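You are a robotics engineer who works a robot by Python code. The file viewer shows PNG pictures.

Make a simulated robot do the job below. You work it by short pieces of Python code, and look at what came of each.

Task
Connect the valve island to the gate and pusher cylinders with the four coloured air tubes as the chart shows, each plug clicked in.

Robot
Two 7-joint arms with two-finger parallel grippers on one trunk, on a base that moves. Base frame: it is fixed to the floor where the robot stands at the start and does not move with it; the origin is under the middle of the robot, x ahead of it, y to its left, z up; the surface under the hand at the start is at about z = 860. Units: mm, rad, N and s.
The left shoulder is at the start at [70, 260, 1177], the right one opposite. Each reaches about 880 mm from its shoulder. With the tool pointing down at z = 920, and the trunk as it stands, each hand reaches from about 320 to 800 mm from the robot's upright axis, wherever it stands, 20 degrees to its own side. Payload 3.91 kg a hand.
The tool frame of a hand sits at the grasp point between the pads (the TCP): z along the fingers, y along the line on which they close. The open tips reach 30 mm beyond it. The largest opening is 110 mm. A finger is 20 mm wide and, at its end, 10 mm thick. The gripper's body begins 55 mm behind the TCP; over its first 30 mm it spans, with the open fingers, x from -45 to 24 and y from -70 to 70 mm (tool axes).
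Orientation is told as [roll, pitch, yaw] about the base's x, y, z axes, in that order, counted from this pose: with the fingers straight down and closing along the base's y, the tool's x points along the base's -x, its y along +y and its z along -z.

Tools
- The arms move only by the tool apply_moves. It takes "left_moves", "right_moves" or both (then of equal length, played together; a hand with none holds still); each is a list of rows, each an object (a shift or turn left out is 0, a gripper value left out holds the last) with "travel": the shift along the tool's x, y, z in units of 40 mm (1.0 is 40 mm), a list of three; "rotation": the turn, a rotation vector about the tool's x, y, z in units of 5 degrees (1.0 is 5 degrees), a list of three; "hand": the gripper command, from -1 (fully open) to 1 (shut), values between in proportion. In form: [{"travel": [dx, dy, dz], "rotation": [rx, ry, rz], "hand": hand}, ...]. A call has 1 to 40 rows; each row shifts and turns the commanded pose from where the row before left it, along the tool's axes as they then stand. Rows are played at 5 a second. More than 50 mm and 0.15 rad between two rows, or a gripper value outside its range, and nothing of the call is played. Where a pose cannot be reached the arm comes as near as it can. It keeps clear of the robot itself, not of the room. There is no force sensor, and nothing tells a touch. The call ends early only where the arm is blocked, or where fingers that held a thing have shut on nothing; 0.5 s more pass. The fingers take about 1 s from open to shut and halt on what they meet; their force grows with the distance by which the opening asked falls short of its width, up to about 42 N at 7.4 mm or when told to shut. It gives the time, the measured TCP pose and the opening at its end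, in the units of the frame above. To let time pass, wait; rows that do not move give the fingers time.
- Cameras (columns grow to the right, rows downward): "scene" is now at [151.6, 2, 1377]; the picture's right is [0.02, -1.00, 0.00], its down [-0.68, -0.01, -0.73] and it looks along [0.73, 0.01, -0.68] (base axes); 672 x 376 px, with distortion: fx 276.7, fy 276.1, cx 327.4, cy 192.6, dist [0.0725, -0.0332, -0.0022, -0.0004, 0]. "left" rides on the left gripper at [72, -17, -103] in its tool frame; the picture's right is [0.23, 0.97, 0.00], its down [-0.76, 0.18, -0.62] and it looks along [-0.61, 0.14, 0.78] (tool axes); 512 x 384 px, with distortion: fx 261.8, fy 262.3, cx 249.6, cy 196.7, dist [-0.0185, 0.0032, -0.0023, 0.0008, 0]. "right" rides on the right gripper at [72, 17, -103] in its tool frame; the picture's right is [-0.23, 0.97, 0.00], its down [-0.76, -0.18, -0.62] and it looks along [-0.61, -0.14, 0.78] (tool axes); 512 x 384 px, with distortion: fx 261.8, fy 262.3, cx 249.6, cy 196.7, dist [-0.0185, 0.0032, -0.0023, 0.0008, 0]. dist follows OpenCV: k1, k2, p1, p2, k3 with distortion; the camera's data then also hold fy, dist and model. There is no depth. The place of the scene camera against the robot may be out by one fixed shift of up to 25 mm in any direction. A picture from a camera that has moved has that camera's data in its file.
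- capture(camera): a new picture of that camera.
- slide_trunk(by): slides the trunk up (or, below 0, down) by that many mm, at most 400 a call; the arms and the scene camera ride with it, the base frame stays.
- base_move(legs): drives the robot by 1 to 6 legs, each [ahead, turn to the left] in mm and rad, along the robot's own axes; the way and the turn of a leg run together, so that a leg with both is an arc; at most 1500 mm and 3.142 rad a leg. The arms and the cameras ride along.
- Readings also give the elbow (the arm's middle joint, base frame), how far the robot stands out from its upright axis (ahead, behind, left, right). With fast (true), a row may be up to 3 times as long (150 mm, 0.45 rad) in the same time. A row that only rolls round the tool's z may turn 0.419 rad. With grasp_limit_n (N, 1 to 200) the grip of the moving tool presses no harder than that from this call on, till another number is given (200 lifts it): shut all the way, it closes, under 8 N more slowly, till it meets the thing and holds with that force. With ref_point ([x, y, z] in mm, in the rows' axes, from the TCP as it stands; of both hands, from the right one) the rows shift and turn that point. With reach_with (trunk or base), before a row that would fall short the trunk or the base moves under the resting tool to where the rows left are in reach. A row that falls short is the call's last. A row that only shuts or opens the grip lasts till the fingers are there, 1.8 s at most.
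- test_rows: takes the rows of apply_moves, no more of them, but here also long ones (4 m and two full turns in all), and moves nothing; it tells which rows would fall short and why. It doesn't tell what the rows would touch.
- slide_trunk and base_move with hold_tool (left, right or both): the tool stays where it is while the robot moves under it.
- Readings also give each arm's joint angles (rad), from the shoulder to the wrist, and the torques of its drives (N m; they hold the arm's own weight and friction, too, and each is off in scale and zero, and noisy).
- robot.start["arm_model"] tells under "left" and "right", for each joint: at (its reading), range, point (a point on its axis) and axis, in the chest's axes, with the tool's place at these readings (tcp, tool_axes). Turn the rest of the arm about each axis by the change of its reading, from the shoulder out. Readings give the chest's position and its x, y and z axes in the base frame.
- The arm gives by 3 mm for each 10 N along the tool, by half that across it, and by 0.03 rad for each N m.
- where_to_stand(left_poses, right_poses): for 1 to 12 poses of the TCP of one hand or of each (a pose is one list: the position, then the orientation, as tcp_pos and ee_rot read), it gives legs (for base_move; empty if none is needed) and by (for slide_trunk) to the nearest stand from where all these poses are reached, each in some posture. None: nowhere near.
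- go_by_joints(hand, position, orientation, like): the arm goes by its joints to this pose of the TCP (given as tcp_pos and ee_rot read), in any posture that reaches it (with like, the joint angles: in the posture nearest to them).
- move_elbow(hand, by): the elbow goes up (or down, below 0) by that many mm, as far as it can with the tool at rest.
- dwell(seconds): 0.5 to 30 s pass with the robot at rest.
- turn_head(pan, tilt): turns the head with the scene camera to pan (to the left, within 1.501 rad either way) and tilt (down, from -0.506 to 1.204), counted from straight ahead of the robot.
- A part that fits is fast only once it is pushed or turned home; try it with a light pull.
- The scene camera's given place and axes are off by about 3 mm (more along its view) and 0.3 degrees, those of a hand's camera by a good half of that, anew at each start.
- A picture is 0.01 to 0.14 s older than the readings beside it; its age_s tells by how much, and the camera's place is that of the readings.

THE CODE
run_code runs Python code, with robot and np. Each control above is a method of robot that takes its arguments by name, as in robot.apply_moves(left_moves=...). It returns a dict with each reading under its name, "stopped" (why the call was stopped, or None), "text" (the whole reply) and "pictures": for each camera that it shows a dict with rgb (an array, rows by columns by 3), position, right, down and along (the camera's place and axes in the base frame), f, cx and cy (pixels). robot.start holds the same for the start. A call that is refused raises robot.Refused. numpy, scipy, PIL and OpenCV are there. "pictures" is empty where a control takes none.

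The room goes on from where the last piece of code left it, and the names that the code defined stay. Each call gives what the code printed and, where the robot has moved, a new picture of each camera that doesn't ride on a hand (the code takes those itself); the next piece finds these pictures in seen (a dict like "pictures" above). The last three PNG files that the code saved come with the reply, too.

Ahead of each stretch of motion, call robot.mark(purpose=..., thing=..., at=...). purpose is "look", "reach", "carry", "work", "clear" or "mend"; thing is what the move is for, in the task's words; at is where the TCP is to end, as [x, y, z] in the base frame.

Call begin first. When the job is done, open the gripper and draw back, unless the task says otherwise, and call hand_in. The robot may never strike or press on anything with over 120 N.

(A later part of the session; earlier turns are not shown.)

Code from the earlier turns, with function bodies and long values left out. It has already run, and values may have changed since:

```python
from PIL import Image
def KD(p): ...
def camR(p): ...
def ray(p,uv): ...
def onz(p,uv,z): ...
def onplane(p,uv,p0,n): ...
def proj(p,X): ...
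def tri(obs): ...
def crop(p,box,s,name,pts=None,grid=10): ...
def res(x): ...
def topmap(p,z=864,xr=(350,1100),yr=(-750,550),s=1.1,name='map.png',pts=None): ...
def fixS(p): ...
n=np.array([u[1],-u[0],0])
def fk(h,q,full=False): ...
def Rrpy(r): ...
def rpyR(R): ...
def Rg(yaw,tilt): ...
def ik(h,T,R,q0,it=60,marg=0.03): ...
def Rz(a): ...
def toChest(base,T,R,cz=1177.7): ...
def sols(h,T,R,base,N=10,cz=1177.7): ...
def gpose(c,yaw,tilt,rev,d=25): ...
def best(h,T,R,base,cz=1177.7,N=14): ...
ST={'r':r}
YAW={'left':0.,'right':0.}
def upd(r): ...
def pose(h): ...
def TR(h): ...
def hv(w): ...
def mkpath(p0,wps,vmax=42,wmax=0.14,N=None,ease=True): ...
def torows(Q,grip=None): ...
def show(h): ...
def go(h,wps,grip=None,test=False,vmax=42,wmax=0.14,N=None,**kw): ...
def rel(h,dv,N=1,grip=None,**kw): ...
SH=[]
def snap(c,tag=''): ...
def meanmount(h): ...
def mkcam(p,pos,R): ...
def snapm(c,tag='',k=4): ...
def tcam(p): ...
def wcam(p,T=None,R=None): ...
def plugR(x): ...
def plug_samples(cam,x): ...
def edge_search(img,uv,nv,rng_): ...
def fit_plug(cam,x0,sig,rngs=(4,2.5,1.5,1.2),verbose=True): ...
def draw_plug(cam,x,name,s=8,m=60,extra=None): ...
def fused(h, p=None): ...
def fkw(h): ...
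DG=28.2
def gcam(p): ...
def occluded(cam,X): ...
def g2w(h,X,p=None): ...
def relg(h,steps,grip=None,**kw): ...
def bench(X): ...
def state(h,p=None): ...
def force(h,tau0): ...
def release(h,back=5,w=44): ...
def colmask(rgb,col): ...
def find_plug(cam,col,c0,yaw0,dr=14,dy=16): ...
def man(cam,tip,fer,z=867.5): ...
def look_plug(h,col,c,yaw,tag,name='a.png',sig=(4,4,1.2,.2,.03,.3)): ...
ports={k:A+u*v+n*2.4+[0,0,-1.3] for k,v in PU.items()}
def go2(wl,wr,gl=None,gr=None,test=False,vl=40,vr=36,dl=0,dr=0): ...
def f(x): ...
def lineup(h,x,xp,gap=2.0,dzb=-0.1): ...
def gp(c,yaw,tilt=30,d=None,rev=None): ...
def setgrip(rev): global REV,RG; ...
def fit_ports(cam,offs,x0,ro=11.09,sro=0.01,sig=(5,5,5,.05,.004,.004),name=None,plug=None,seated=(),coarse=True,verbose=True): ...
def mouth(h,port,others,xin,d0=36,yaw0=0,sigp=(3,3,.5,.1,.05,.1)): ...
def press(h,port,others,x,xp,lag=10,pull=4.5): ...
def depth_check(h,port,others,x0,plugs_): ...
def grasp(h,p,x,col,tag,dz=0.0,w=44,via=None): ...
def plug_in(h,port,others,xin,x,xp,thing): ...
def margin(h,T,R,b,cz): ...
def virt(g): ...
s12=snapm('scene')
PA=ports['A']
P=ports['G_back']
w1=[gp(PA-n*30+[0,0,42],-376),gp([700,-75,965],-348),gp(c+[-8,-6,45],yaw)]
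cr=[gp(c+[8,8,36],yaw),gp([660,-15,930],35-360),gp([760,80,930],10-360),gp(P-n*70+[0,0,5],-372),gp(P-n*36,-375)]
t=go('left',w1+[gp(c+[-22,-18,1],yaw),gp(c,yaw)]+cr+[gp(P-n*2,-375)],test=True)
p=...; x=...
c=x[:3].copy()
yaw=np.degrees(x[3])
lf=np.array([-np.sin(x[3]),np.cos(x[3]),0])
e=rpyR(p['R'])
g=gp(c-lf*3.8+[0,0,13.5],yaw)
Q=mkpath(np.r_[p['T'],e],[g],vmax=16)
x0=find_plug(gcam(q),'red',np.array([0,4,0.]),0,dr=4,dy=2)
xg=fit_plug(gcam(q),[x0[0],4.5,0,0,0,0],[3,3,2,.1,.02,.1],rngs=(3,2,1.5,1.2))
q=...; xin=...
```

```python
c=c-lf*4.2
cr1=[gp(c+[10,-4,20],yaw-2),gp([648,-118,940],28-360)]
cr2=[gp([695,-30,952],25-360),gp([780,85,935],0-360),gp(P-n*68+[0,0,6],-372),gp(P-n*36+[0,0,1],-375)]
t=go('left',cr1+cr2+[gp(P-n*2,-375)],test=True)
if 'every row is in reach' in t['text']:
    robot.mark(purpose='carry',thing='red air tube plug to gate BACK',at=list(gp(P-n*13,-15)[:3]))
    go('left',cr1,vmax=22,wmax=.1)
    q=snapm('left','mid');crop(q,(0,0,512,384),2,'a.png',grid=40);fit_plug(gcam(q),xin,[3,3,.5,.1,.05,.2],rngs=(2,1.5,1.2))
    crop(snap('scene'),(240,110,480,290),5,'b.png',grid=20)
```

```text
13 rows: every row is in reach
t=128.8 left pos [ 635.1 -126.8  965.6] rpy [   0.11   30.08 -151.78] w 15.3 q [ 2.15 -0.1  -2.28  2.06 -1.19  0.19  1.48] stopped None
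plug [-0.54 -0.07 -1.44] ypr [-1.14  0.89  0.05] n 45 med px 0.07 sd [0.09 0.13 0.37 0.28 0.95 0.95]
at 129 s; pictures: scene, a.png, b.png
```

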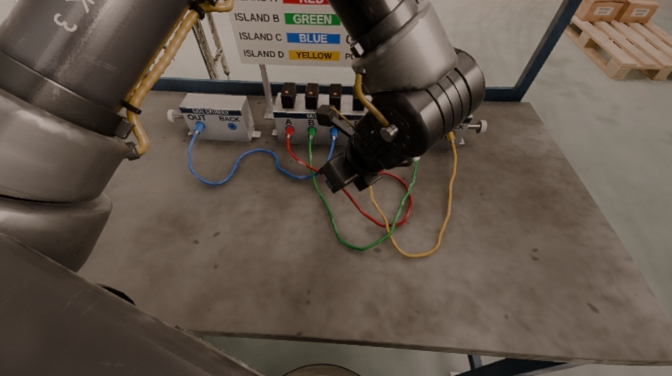

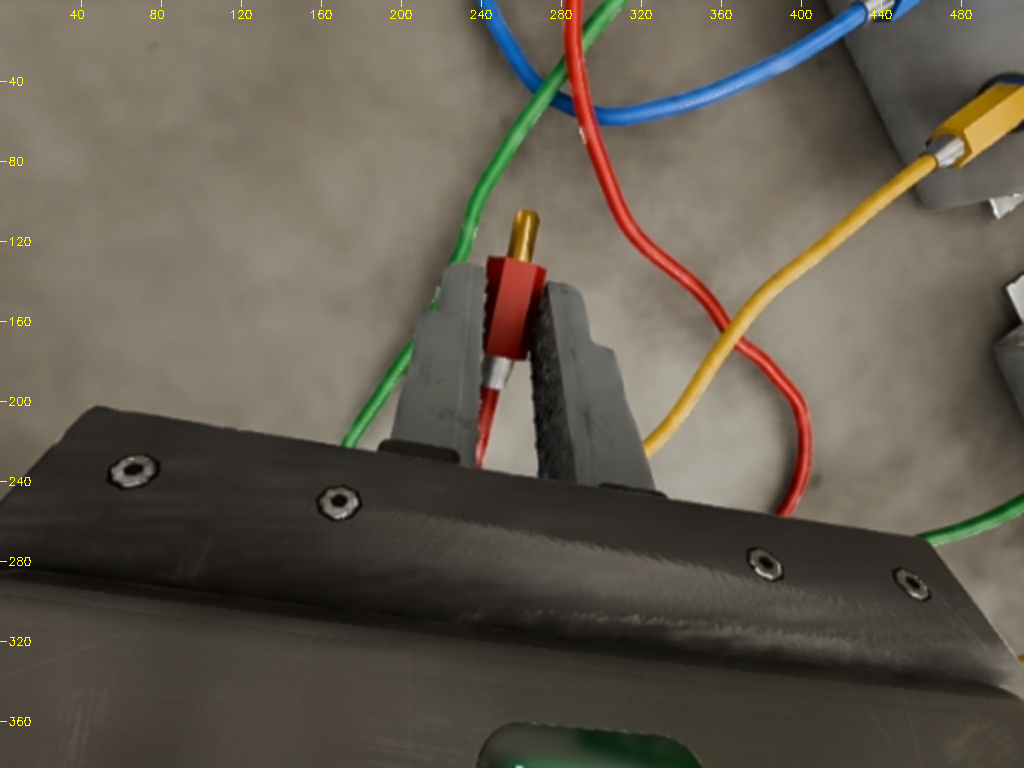

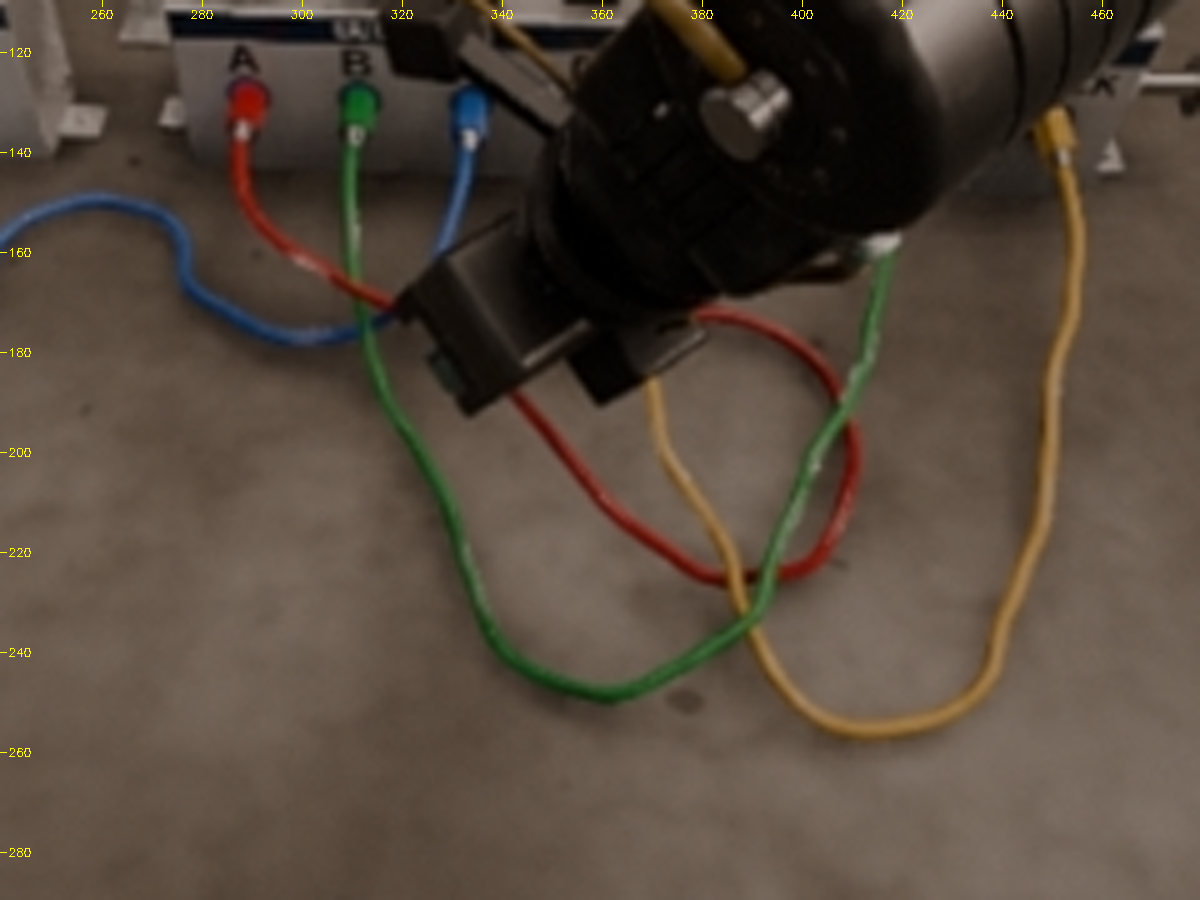

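```python
cr2[-1]=gp(P-n*36+[0,0,1],-375)
go('left',cr2,vmax=30,wmax=.12)
p,x,xp_=mouth('left','G_back',['G_out'],xin)
```

```text
t=131.9 left pos [853.6  98.5 934.6] rpy [  -0.23   29.74 -195.16] w 15.3 q [ 1.99  1.15 -2.17  2.08 -1.13 -0.45 -0.36] stopped None
  plug pt (bench) read [-32.23 144.68 909.44] fk [-34.16 143.97 909.31] tau [18.11 -1.27 10.47  2.44  0.58 -1.16  0.16]
plug [-0.52 -0.23 -1.29] ypr [-0.68  0.18 -1.44] n 44 med px 0.06 sd [0.09 0.13 0.35 0.29 0.99 0.97]
port [36.09  0.6   0.08] ypr [-0.04 -0.09  0.01] n 70 med px 0.09 sd [0.07 0.05 0.25 0.07 0.14 0.2 ]
at 132 s; pictures: scene, b.png, c.png
```

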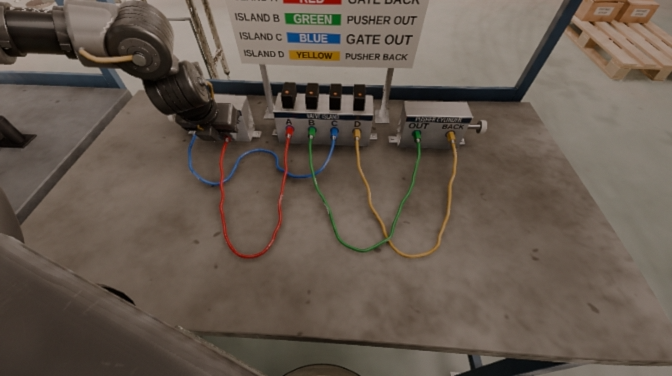

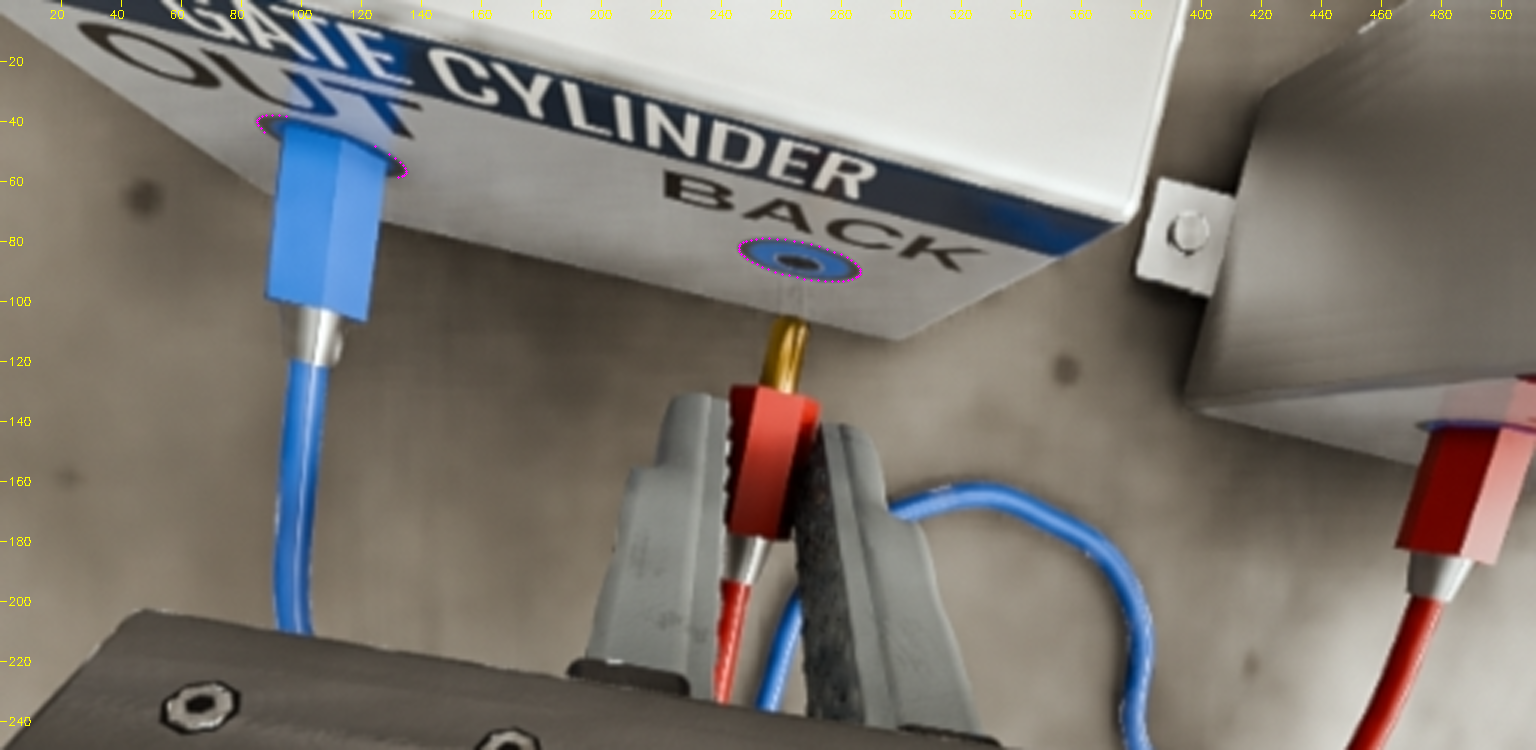

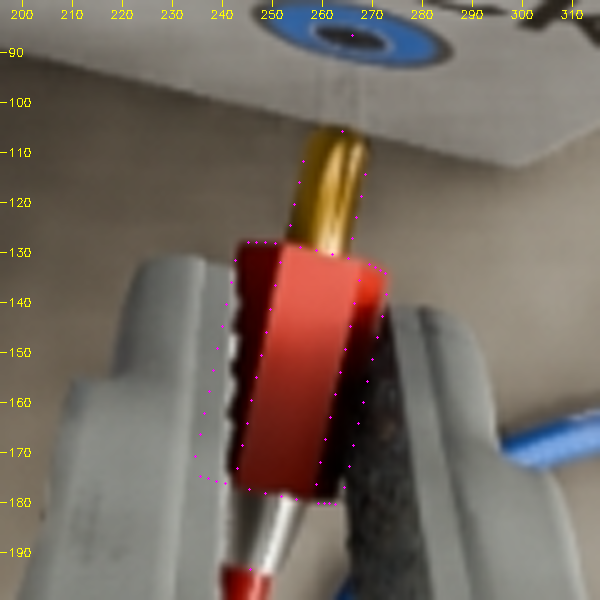

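```python
ok,x,xp_=plug_in('left','G_back',['G_out'],xin,x,xp_,'red air tube plug into gate BACK');print(ok)
```

```text
t=132.6 left pos [860.1  99.7 934.1] rpy [  -0.11   29.68 -195.1 ] w 15.3 q [ 1.99  1.15 -2.17  2.05 -1.12 -0.44 -0.38] stopped None
  plug pt (bench) read [-26.56 146.77 909.79] fk [-28.75 144.72 909.32] tau [17.54 -2.23 11.15  1.79  0.55 -1.04  0.13]
plug [-0.48 -0.31 -1.41] ypr [-0.56 -0.14 -1.91] n 43 med px 0.06 sd [0.09 0.14 0.34 0.29 0.99 1.03]
port [29.55 -0.84 -0.47] ypr [-0.09 -0.12  0.1 ] n 63 med px 0.08 sd [0.07 0.06 0.29 0.06 0.16 0.23]
error at mouth [30.03 -0.33  0.93]
t=134.3 left pos [877.2  94.5 935.6] rpy [  -0.23   28.76 -195.39] w 15.3 q [ 1.97  1.12 -2.15  1.96 -1.09 -0.38 -0.45] stopped None
F push [20.78  5.55  5.67]
  plug pt (bench) read [ -9.27 145.67 910.8 ] fk [ -8.99 144.64 907.81] tau [24.43 -1.96 15.41 -5.    1.69 -5.76  0.17]
needed 17.1 moved 17.3
port [12.36  0.79 -2.4 ] ypr [-0.81 -0.77 -0.03] n 24 med px 0.27 sd [0.09 0.14 0.42 0.09 0.21 0.23]
t=135.5 left pos [875.3  93.9 933.7] rpy [   0.06   30.19 -195.16] w 15.3 q [ 1.97  1.14 -2.15  2.   -1.1  -0.43 -0.43] stopped None
F pull [-11.52   0.85   1.58]
  plug pt (bench) read [ -9.98 145.26 909.87] fk [-14.17 145.42 910.39] tau [15.63 -0.22  9.    4.78 -0.66  0.73  0.23]
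port [13.15 -0.23 -0.68] ypr [-0.09  0.55  0.02] n 41 med px 0.16 sd [0.06 0.08 0.31 0.05 0.19 0.22]
gap under pull 0.63
True
at 136 s; pictures: scene, c.png, d.png, a.png
```

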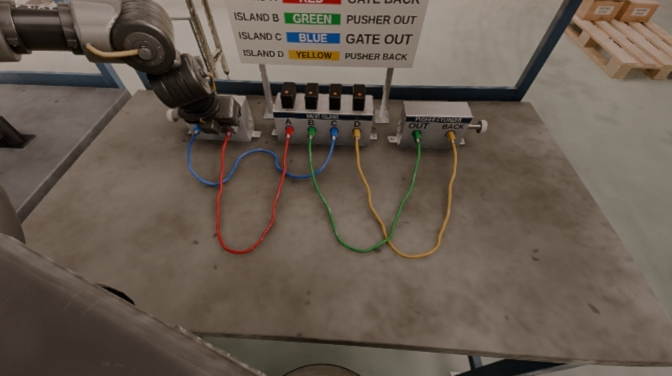

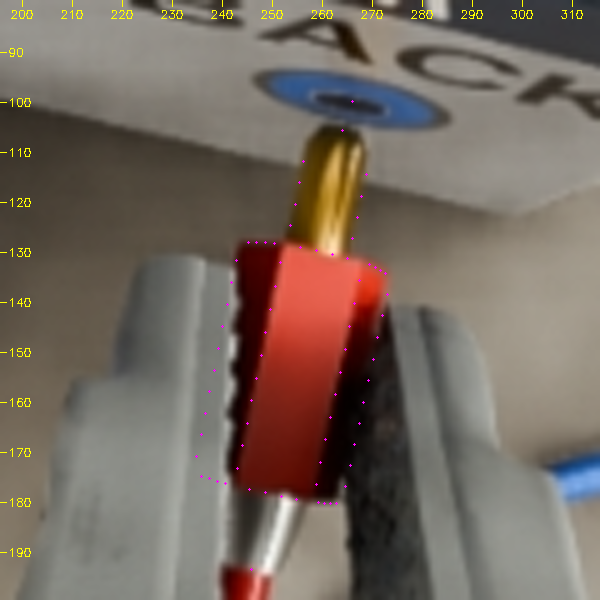

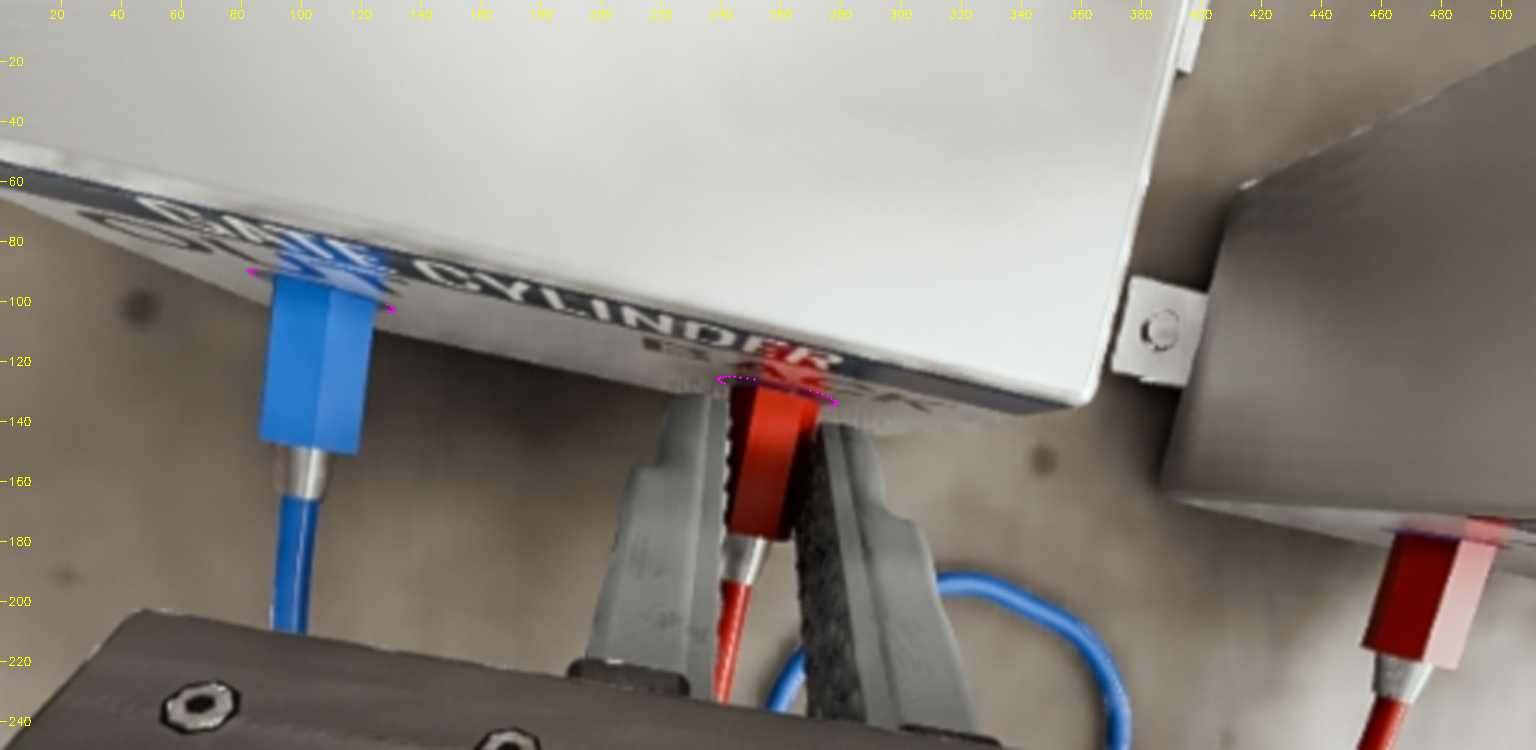

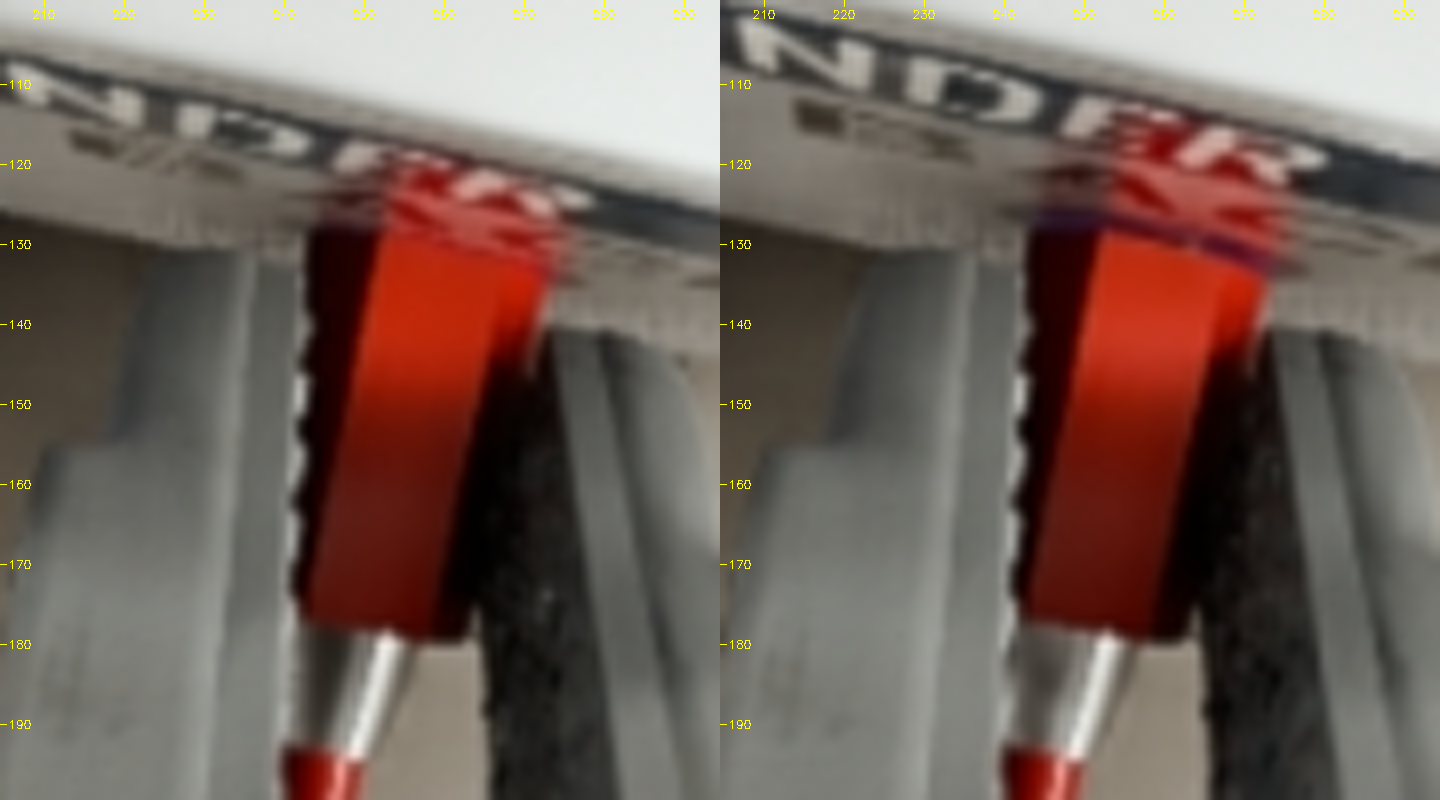

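```python
tau0=np.array([17.54,-2.23,11.15,1.79,0.55,-1.04,0.13]);i1=crop(SH[-1],(205,100,295,200),8,None)
relg('left',[[-1,0,0],[-1,0,0]]);print(force('left',tau0))
p=snapm('left','pull2');state('left',p);x2=fit_ports(gcam(p),[0,80],[13.3,-.2,-.7,0,.013,0],plug=x,seated=[80],sig=(3,3,1,.02,.004,.004),coarse=False,name='b.png')
xi=fit_plug(gcam(p),xin,[3,3,.3,.1,.02,.05],rngs=(1.5,1.2));print('gap',x2[0]-xi[0]-13)
Image.fromarray(np.hstack([i1,crop(p,(205,100,295,200),8,None)])).save('a.png')
```

```text
t=136.2 left pos [873.4  95.1 933.8] rpy [   0.06   30.19 -195.05] w 15.3 q [ 1.97  1.14 -2.15  2.01 -1.1  -0.43 -0.42] stopped None
[-12.6    0.28   2.68]
  plug pt (bench) read [-12.51 145.51 910.22] fk [-15.45 144.57 911.09] tau [16.62 -0.08  9.23  4.31 -0.52  0.99  0.26]
port [13.23 -0.43 -1.  ] ypr [1.31 0.74 0.  ] n 25 med px 0.22 sd [0.1  0.14 0.38 0.08 0.21 0.22]
plug [-0.61 -0.09 -1.28] ypr [-0.72  0.62 -0.37] n 43 med px 0.06 sd [0.07 0.15 0.27 0.29 0.78 1.12]
gap 0.8365329441569731
at 136 s; pictures: scene, b.png, a.png
```

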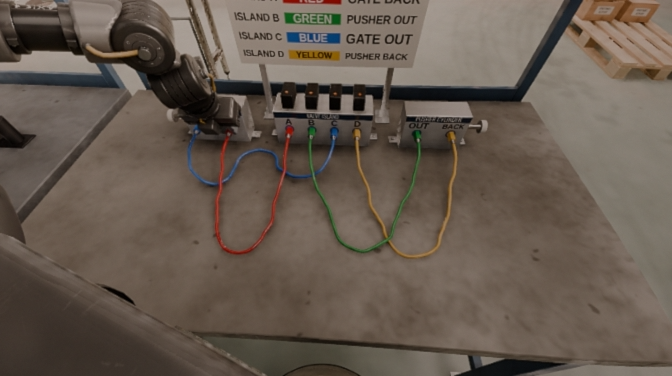

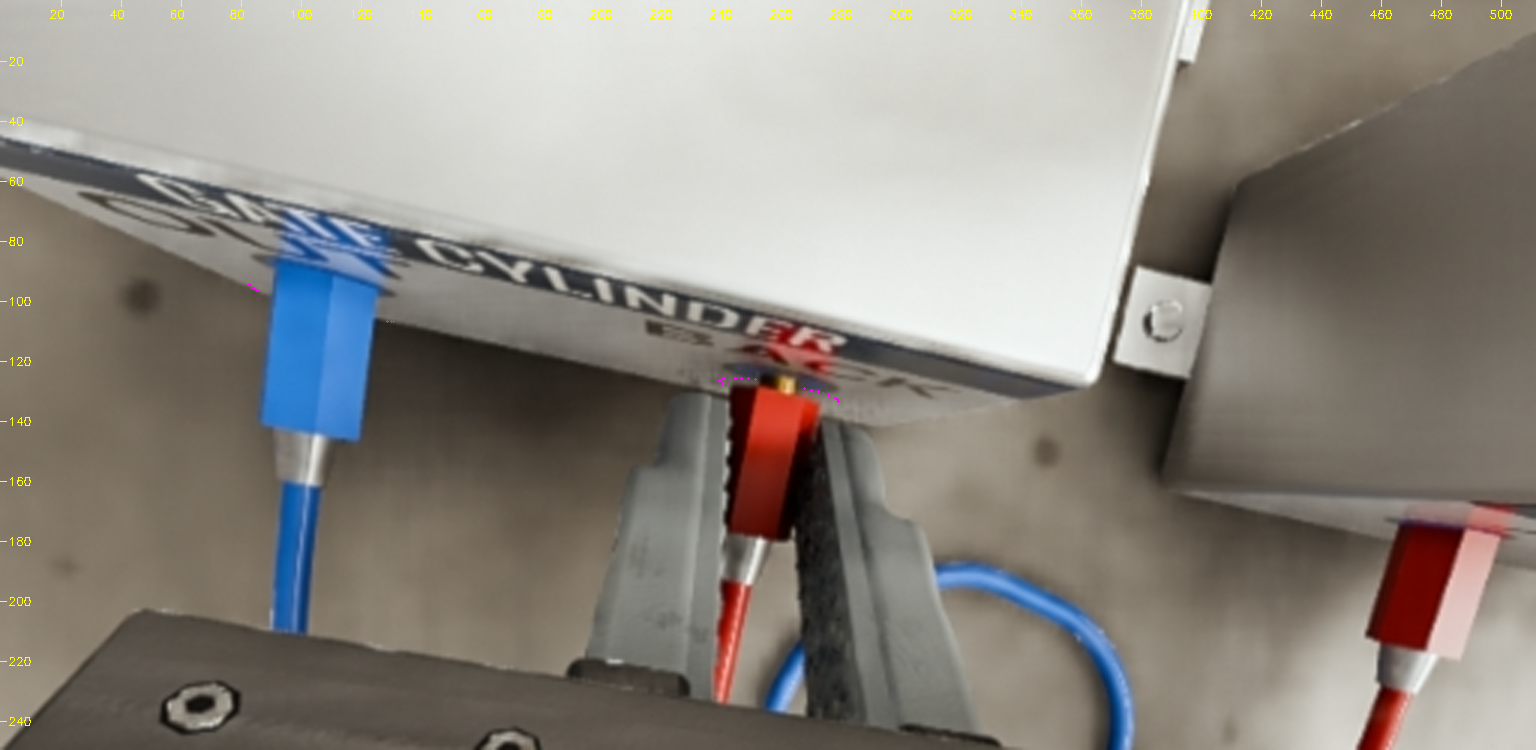

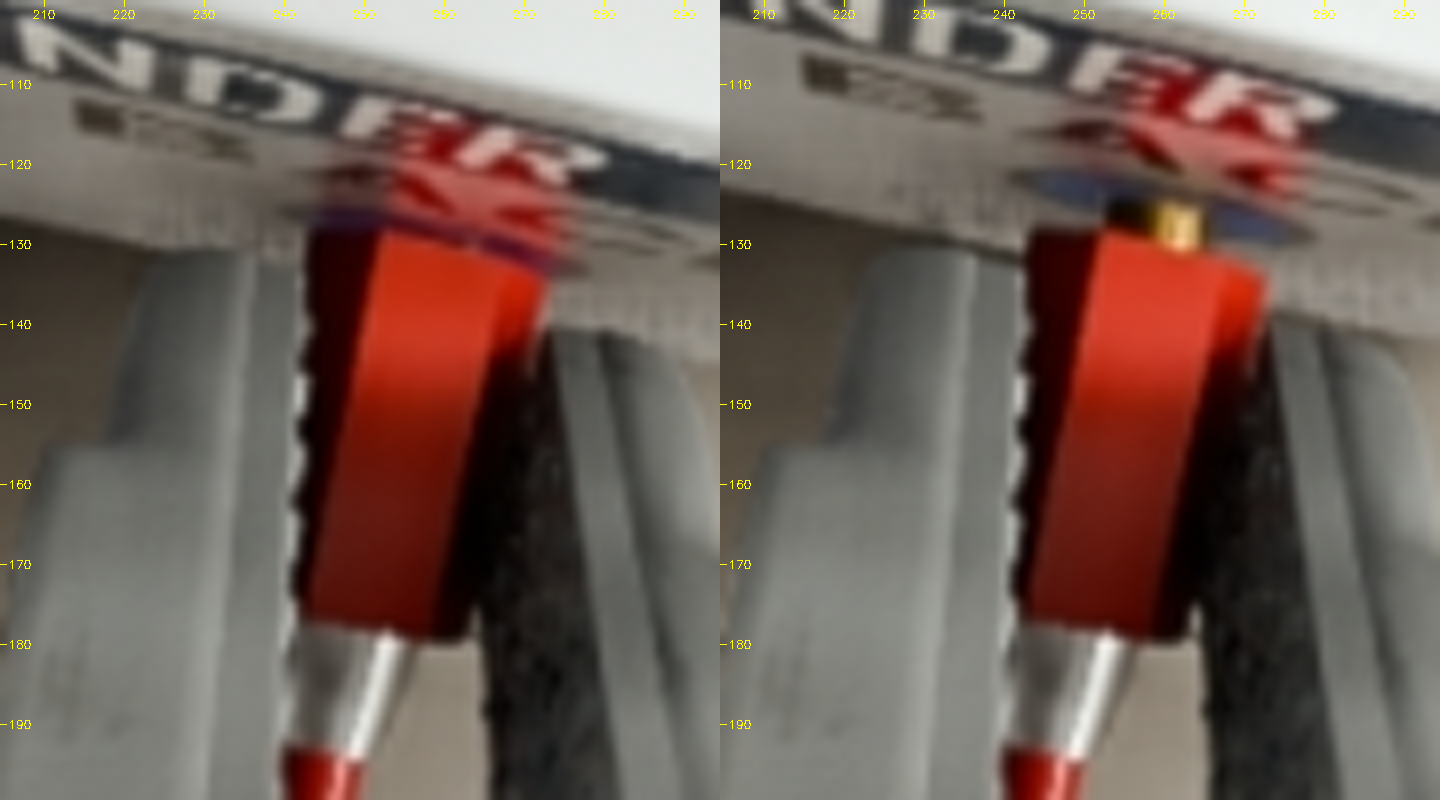

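```python
def gapG(tag,g0):
    p=snapm('left',tag);cam=gcam(p);pitch=np.radians(np.degrees(pose('left')[4])-29.8)
    xb=fit_plug(cam,[g0,79.6,-.7,0,pitch,0],[3,1,.3,.01,.005,.05],rngs=(4,3,2,1.2),verbose=False)
    xi=fit_plug(cam,xin,[3,1,.2,.05,.01,.05],rngs=(2,1.5,1.2),verbose=False)
    print(tag,'F',force('left',tau0),'tau6',ST['r']['left_joint torques'][5],'blue',xb[:3],'red',xi[:3],'gap rel blue',round(xb[0]-xi[0],2));return crop(p,(225,100,295,200),6,None)
ims=[gapG('slid',2.2)]
robot.mark(purpose='work',thing='red air tube plug into gate BACK',at=list(gp(P-n*13,-15)[:3]))
relg('left',[[4,0,-.2],[5,0,-.3],[4.5,0,-.3],[3.3,0,-.3]]);ims.append(gapG('push22',-.6))
relg('left',[[3,0,-.3],[3,0,-.3],[2,0,-.1]]);ims.append(gapG('push40',-.9))
Image.fromarray(np.hstack(ims)).save('a.png')
```

```text
slid F [-12.6    0.28   2.68] tau6 0.99 blue [ 2.68 78.66  0.72] red [-0.6   0.09 -1.21] gap rel blue 3.27
t=137.3 left pos [878.2  93.9 935.8] rpy [   0.06   28.53 -195.33] w 15.3 q [ 1.96  1.13 -2.14  1.96 -1.1  -0.38 -0.45] stopped None
push22 F [19.8   7.16  5.77] tau6 -5.76 blue [-0.88 78.89 -0.57] red [-0.42 -0.51 -1.06] gap rel blue -0.46
t=138.3 left pos [878.4  93.7 935.4] rpy [  -0.17   27.73 -195.5 ] w 15.3 q [ 1.95  1.11 -2.14  1.93 -1.1  -0.35 -0.47] stopped None
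push40 F [40.11  9.7   6.46] tau6 -9.61 blue [-1.34 79.11 -0.77] red [-0.75 -0.16 -1.15] gap rel blue -0.59
at 138 s; pictures: scene, a.png
```

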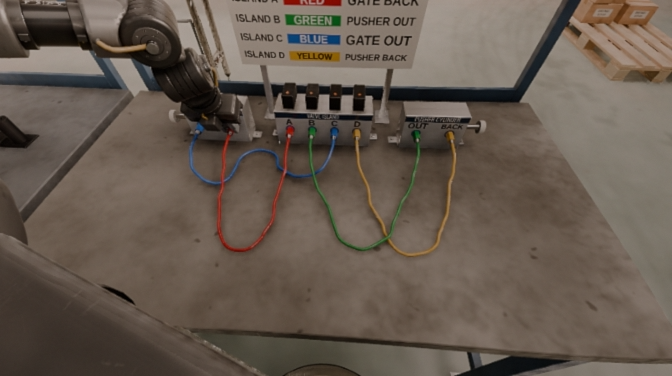

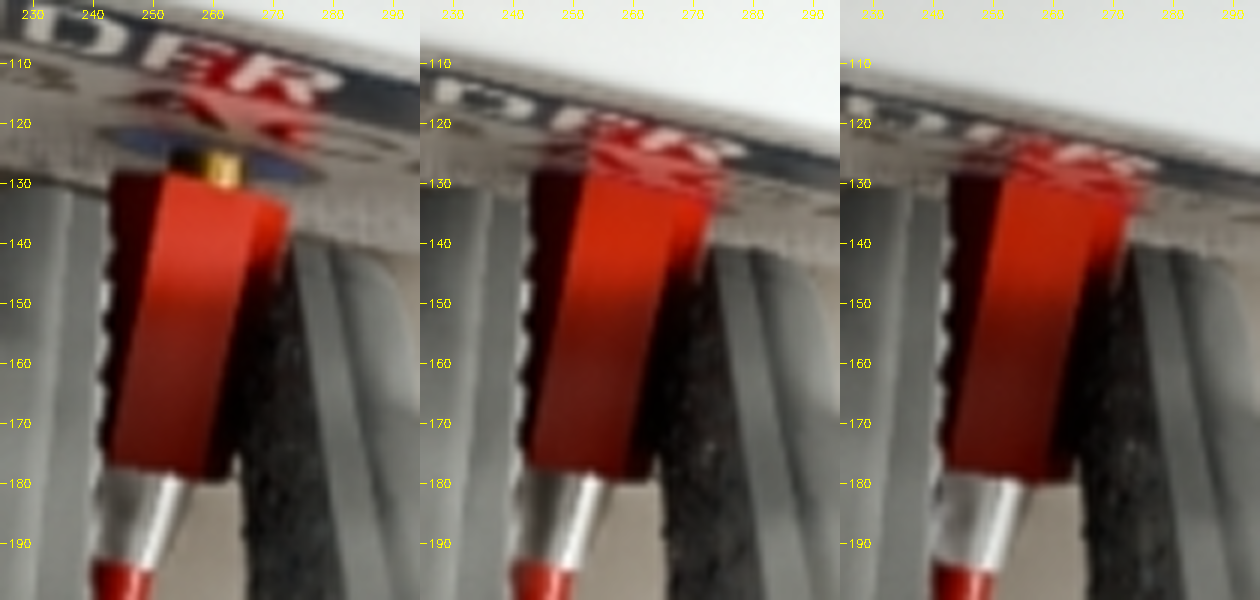

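```python
relg('left',[[-7,0,.6],[-7,0,.5],[-4.5,0,.3],[-2.5,0,.1]]);ims=[gapG('pull3.5',-.4)]
relg('left',[[-2,0,0],[-1.8,0,0]]);ims.append(gapG('pull7.3',.8))
Image.fromarray(np.hstack(ims)).save('a.png')
```

```text
t=139.3 left pos [876.5  93.4 934.3] rpy [  -0.23   29.97 -195.05] w 15.3 q [ 1.96  1.14 -2.13  1.99 -1.11 -0.42 -0.43] stopped None
pull3.5 F [-5.74 -1.26 -0.89] tau6 0.33 blue [-0.39 79.26  0.44] red [-0.89 -0.05 -1.23] gap rel blue 0.5
t=140.0 left pos [876.2  93.4 933. ] rpy [   0.     30.42 -194.99] w 15.3 q [ 1.95  1.14 -2.13  2.   -1.1  -0.44 -0.42] stopped None
pull7.3 F [-15.8   -1.48  -0.56] tau6 2.03 blue [ 0.06 79.16  0.93] red [-0.88 -0.09 -1.23] gap rel blue 0.94
at 140 s; pictures: scene, a.png
```

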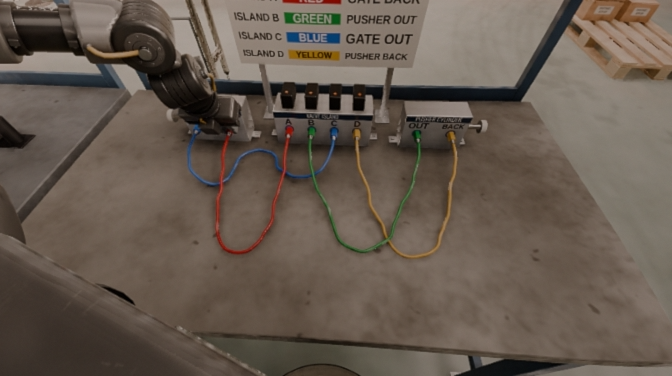

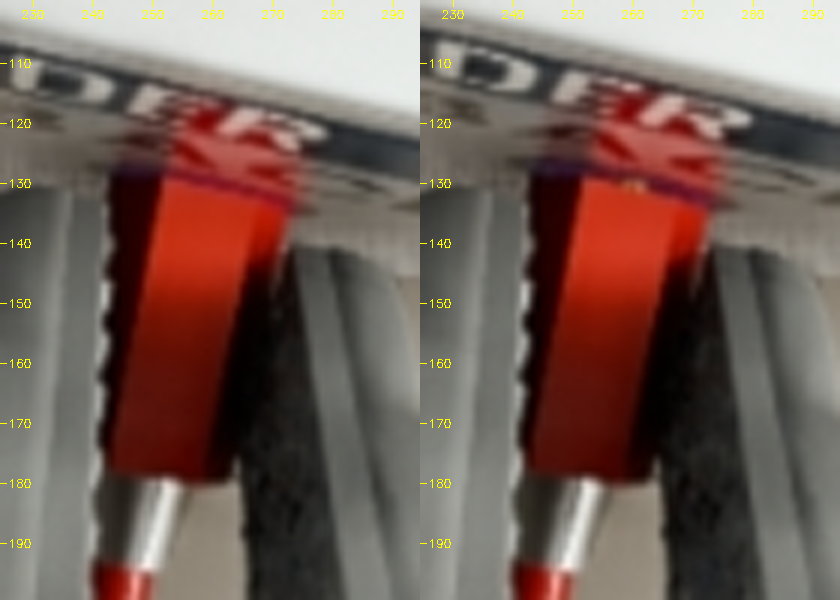

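```python
upd(robot.dwell(seconds=2));ims.append(gapG('held',.5))
Image.fromarray(np.hstack(ims)).save('a.png')
```

```text
held F [-14.86  -1.02   0.17] tau6 1.75 blue [ 0.87 78.98  1.65] red [-0.78 -0.48 -1.23] gap rel blue 1.65
at 142 s; pictures: scene, a.png
```

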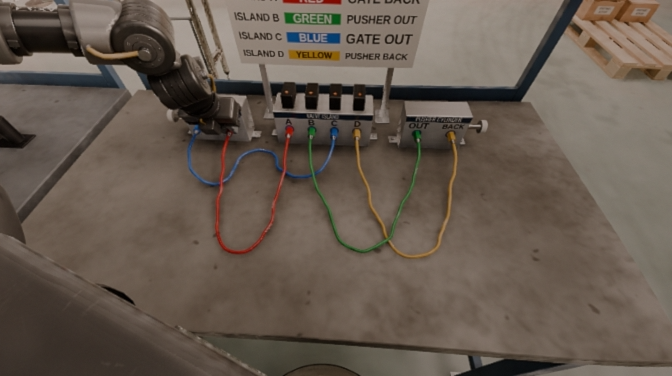

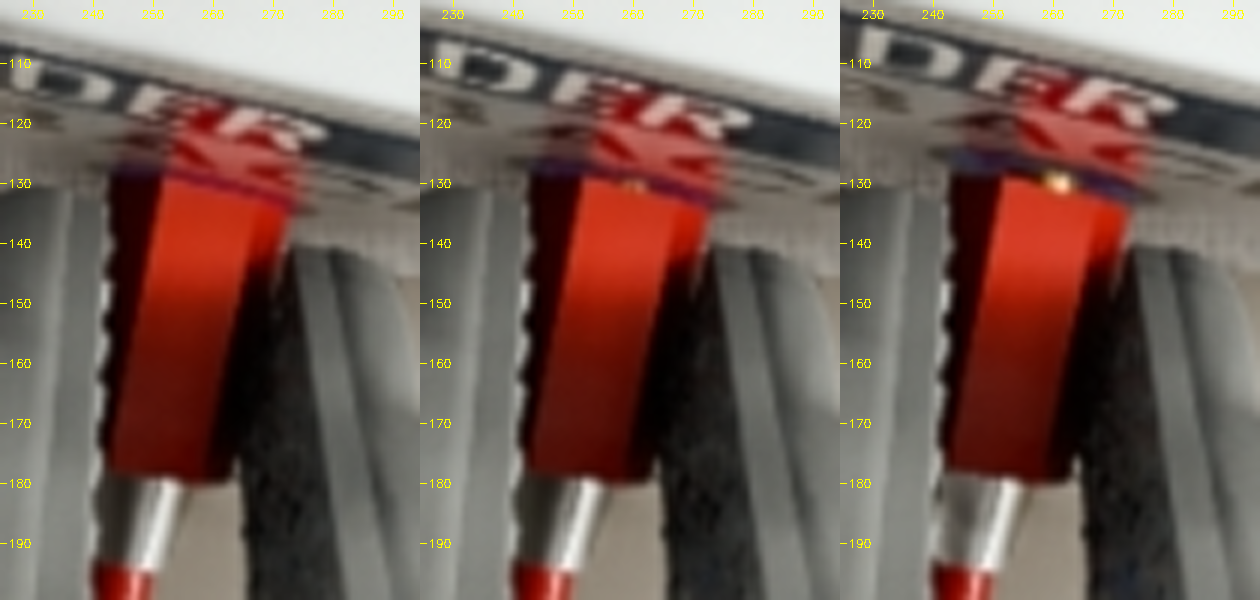

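```python
robot.mark(purpose='mend',thing='red air tube plug at gate BACK',at=list(gp(P-n*33,-15)[:3]))
def rec(tag):
    T,R=fused('left');b=bench(T+R[:,2]*DG);g=-9.4-b[0]
    print('   read gap',round(g,1),'F6',round((-1.04-ST['r']['left_joint torques'][5])/.189,1));return gapG(tag,g-.7)
ims=[]
for st in [-2,-2.5,-3,-4,-5]:
    relg('left',[[st,0,0]]);ims.append(rec('out'))
Image.fromarray(np.hstack(ims[:4])).save('a.png');Image.fromarray(ims[-1]).save('b.png')
```

```text
t=142.4 left pos [874.8  93.9 934.3] rpy [   0.23   30.65 -194.82] w 15.3 q [ 1.95  1.15 -2.13  2.01 -1.1  -0.45 -0.42] stopped None
   read gap 0.8 F6 -15.0
out F [-15.84  -1.01   1.01] tau6 1.8 blue [ 1.88 78.89  1.8 ] red [-0.88 -0.01 -1.24] gap rel blue 2.76
t=143.1 left pos [866.   99.2 935.3] rpy [   0.11   30.02 -194.99] w 15.3 q [ 1.96  1.15 -2.13  2.03 -1.12 -0.44 -0.41] stopped None
   read gap 11.6 F6 0.3
out F [-0.09  0.2   0.73] tau6 -1.09 blue [12.83 79.   -2.44] red [-0.8  -0.17 -1.21] gap rel blue 13.63
t=143.7 left pos [861.5  99.8 935.3] rpy [   0.11   30.02 -194.93] w 15.3 q [ 2.    1.15 -2.17  2.05 -1.11 -0.44 -0.38] stopped None
   read gap 16.0 F6 0.2
out F [-0.69 -0.02  1.32] tau6 -1.07 blue [16.81 79.47 -3.18] red [-0.82 -0.18 -1.21] gap rel blue 17.63
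t=144.3 left pos [858.4  98.6 934.3] rpy [   0.11   30.02 -194.93] w 15.3 q [ 2.    1.15 -2.17  2.06 -1.12 -0.44 -0.37] stopped None
   read gap 18.4 F6 0.6
out F [ 0.69  0.83 -0.54] tau6 -1.16 blue [20.54 80.09 -3.05] red [-0.87 -0.14 -1.22] gap rel blue 21.41
t=144.9 left pos [853.9 100.3 934.1] rpy [   0.11   30.02 -194.93] w 15.3 q [ 2.    1.16 -2.17  2.08 -1.13 -0.45 -0.36] stopped None
   read gap 23.0 F6 0.4
out F [0.13 0.65 0.4 ] tau6 -1.12 blue [25.51 79.61 -2.64] red [-0.87  0.04 -1.22] gap rel blue 26.38
at 145 s; pictures: scene, a.png, b.png
```

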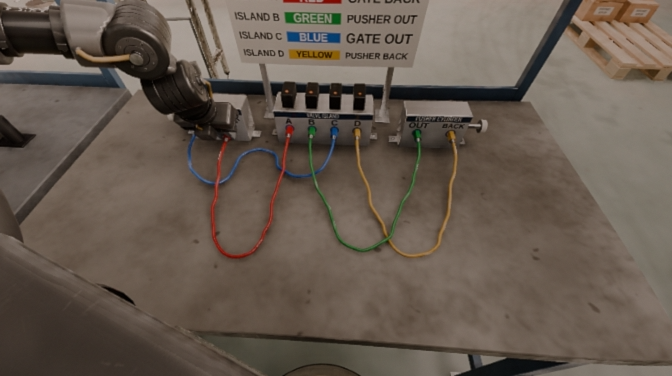

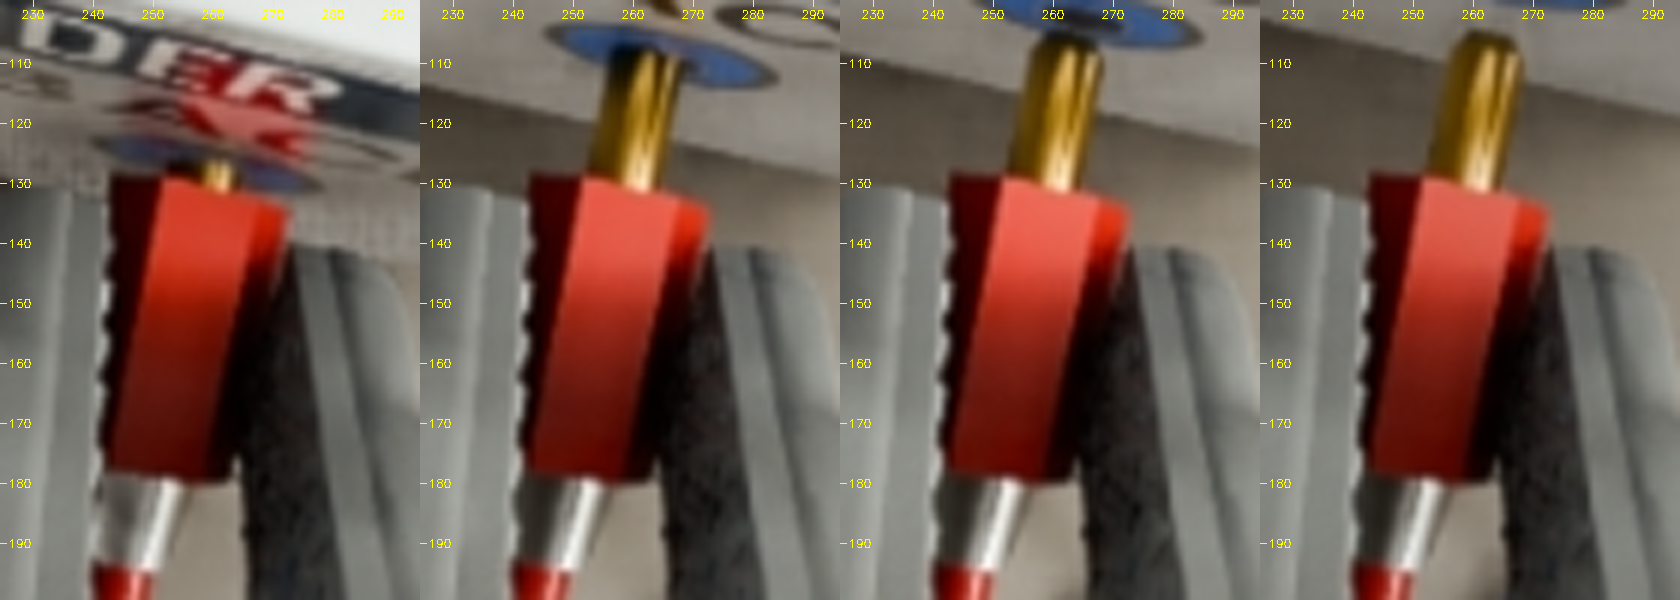

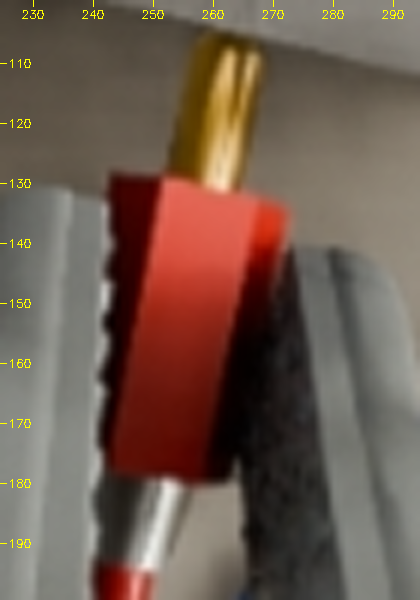

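```python
xin=np.array([-.85,-.1,-1.22,-.01,0,0])
p,x,xp_=mouth('left','G_back',['G_out'],xin,d0=38)
robot.mark(purpose='work',thing='red air tube plug into gate BACK',at=list(gp(P-n*13,-15)[:3]))
lineup('left',x,xp_,gap=2.0,dzb=-.5);p,x,xp_=mouth('left','G_back',['G_out'],x,d0=28.5)
```

```text
plug pt (bench) read [-32.37 145.78 909.66] fk [-35.62 145.56 910.48] tau [17.35 -1.95 11.57  1.31  0.4  -1.12  0.27]
plug [-0.78  0.15 -1.42] ypr [ 0.32 -1.49  1.57] n 45 med px 0.13 sd [0.08 0.18 0.37 0.3  1.02 1.28]
port [36.61 -1.   -0.38] ypr [-0.15  0.02  0.1 ] n 70 med px 0.07 sd [0.08 0.06 0.27 0.07 0.14 0.22]
t=145.7 left pos [861.   97.6 935.7] rpy [   0.     30.02 -194.99] w 15.3 q [ 1.99  1.15 -2.17  2.05 -1.12 -0.44 -0.38] stopped None
  plug pt (bench) read [-25.15 145.35 911.24] fk [-28.08 144.98 912.07] tau [17.94 -2.74 11.25  2.11  0.53 -1.18  0.15]
plug [-0.69 -0.13 -1.57] ypr [ 0.31 -2.21 -0.43] n 43 med px 0.11 sd [0.09 0.17 0.36 0.29 1.04 1.18]
port [28.61  0.07 -1.8 ] ypr [-0.12 -0.02  0.02] n 59 med px 0.09 sd [0.07 0.06 0.27 0.06 0.16 0.21]
at 146 s; pictures: scene, b.png, c.png
```

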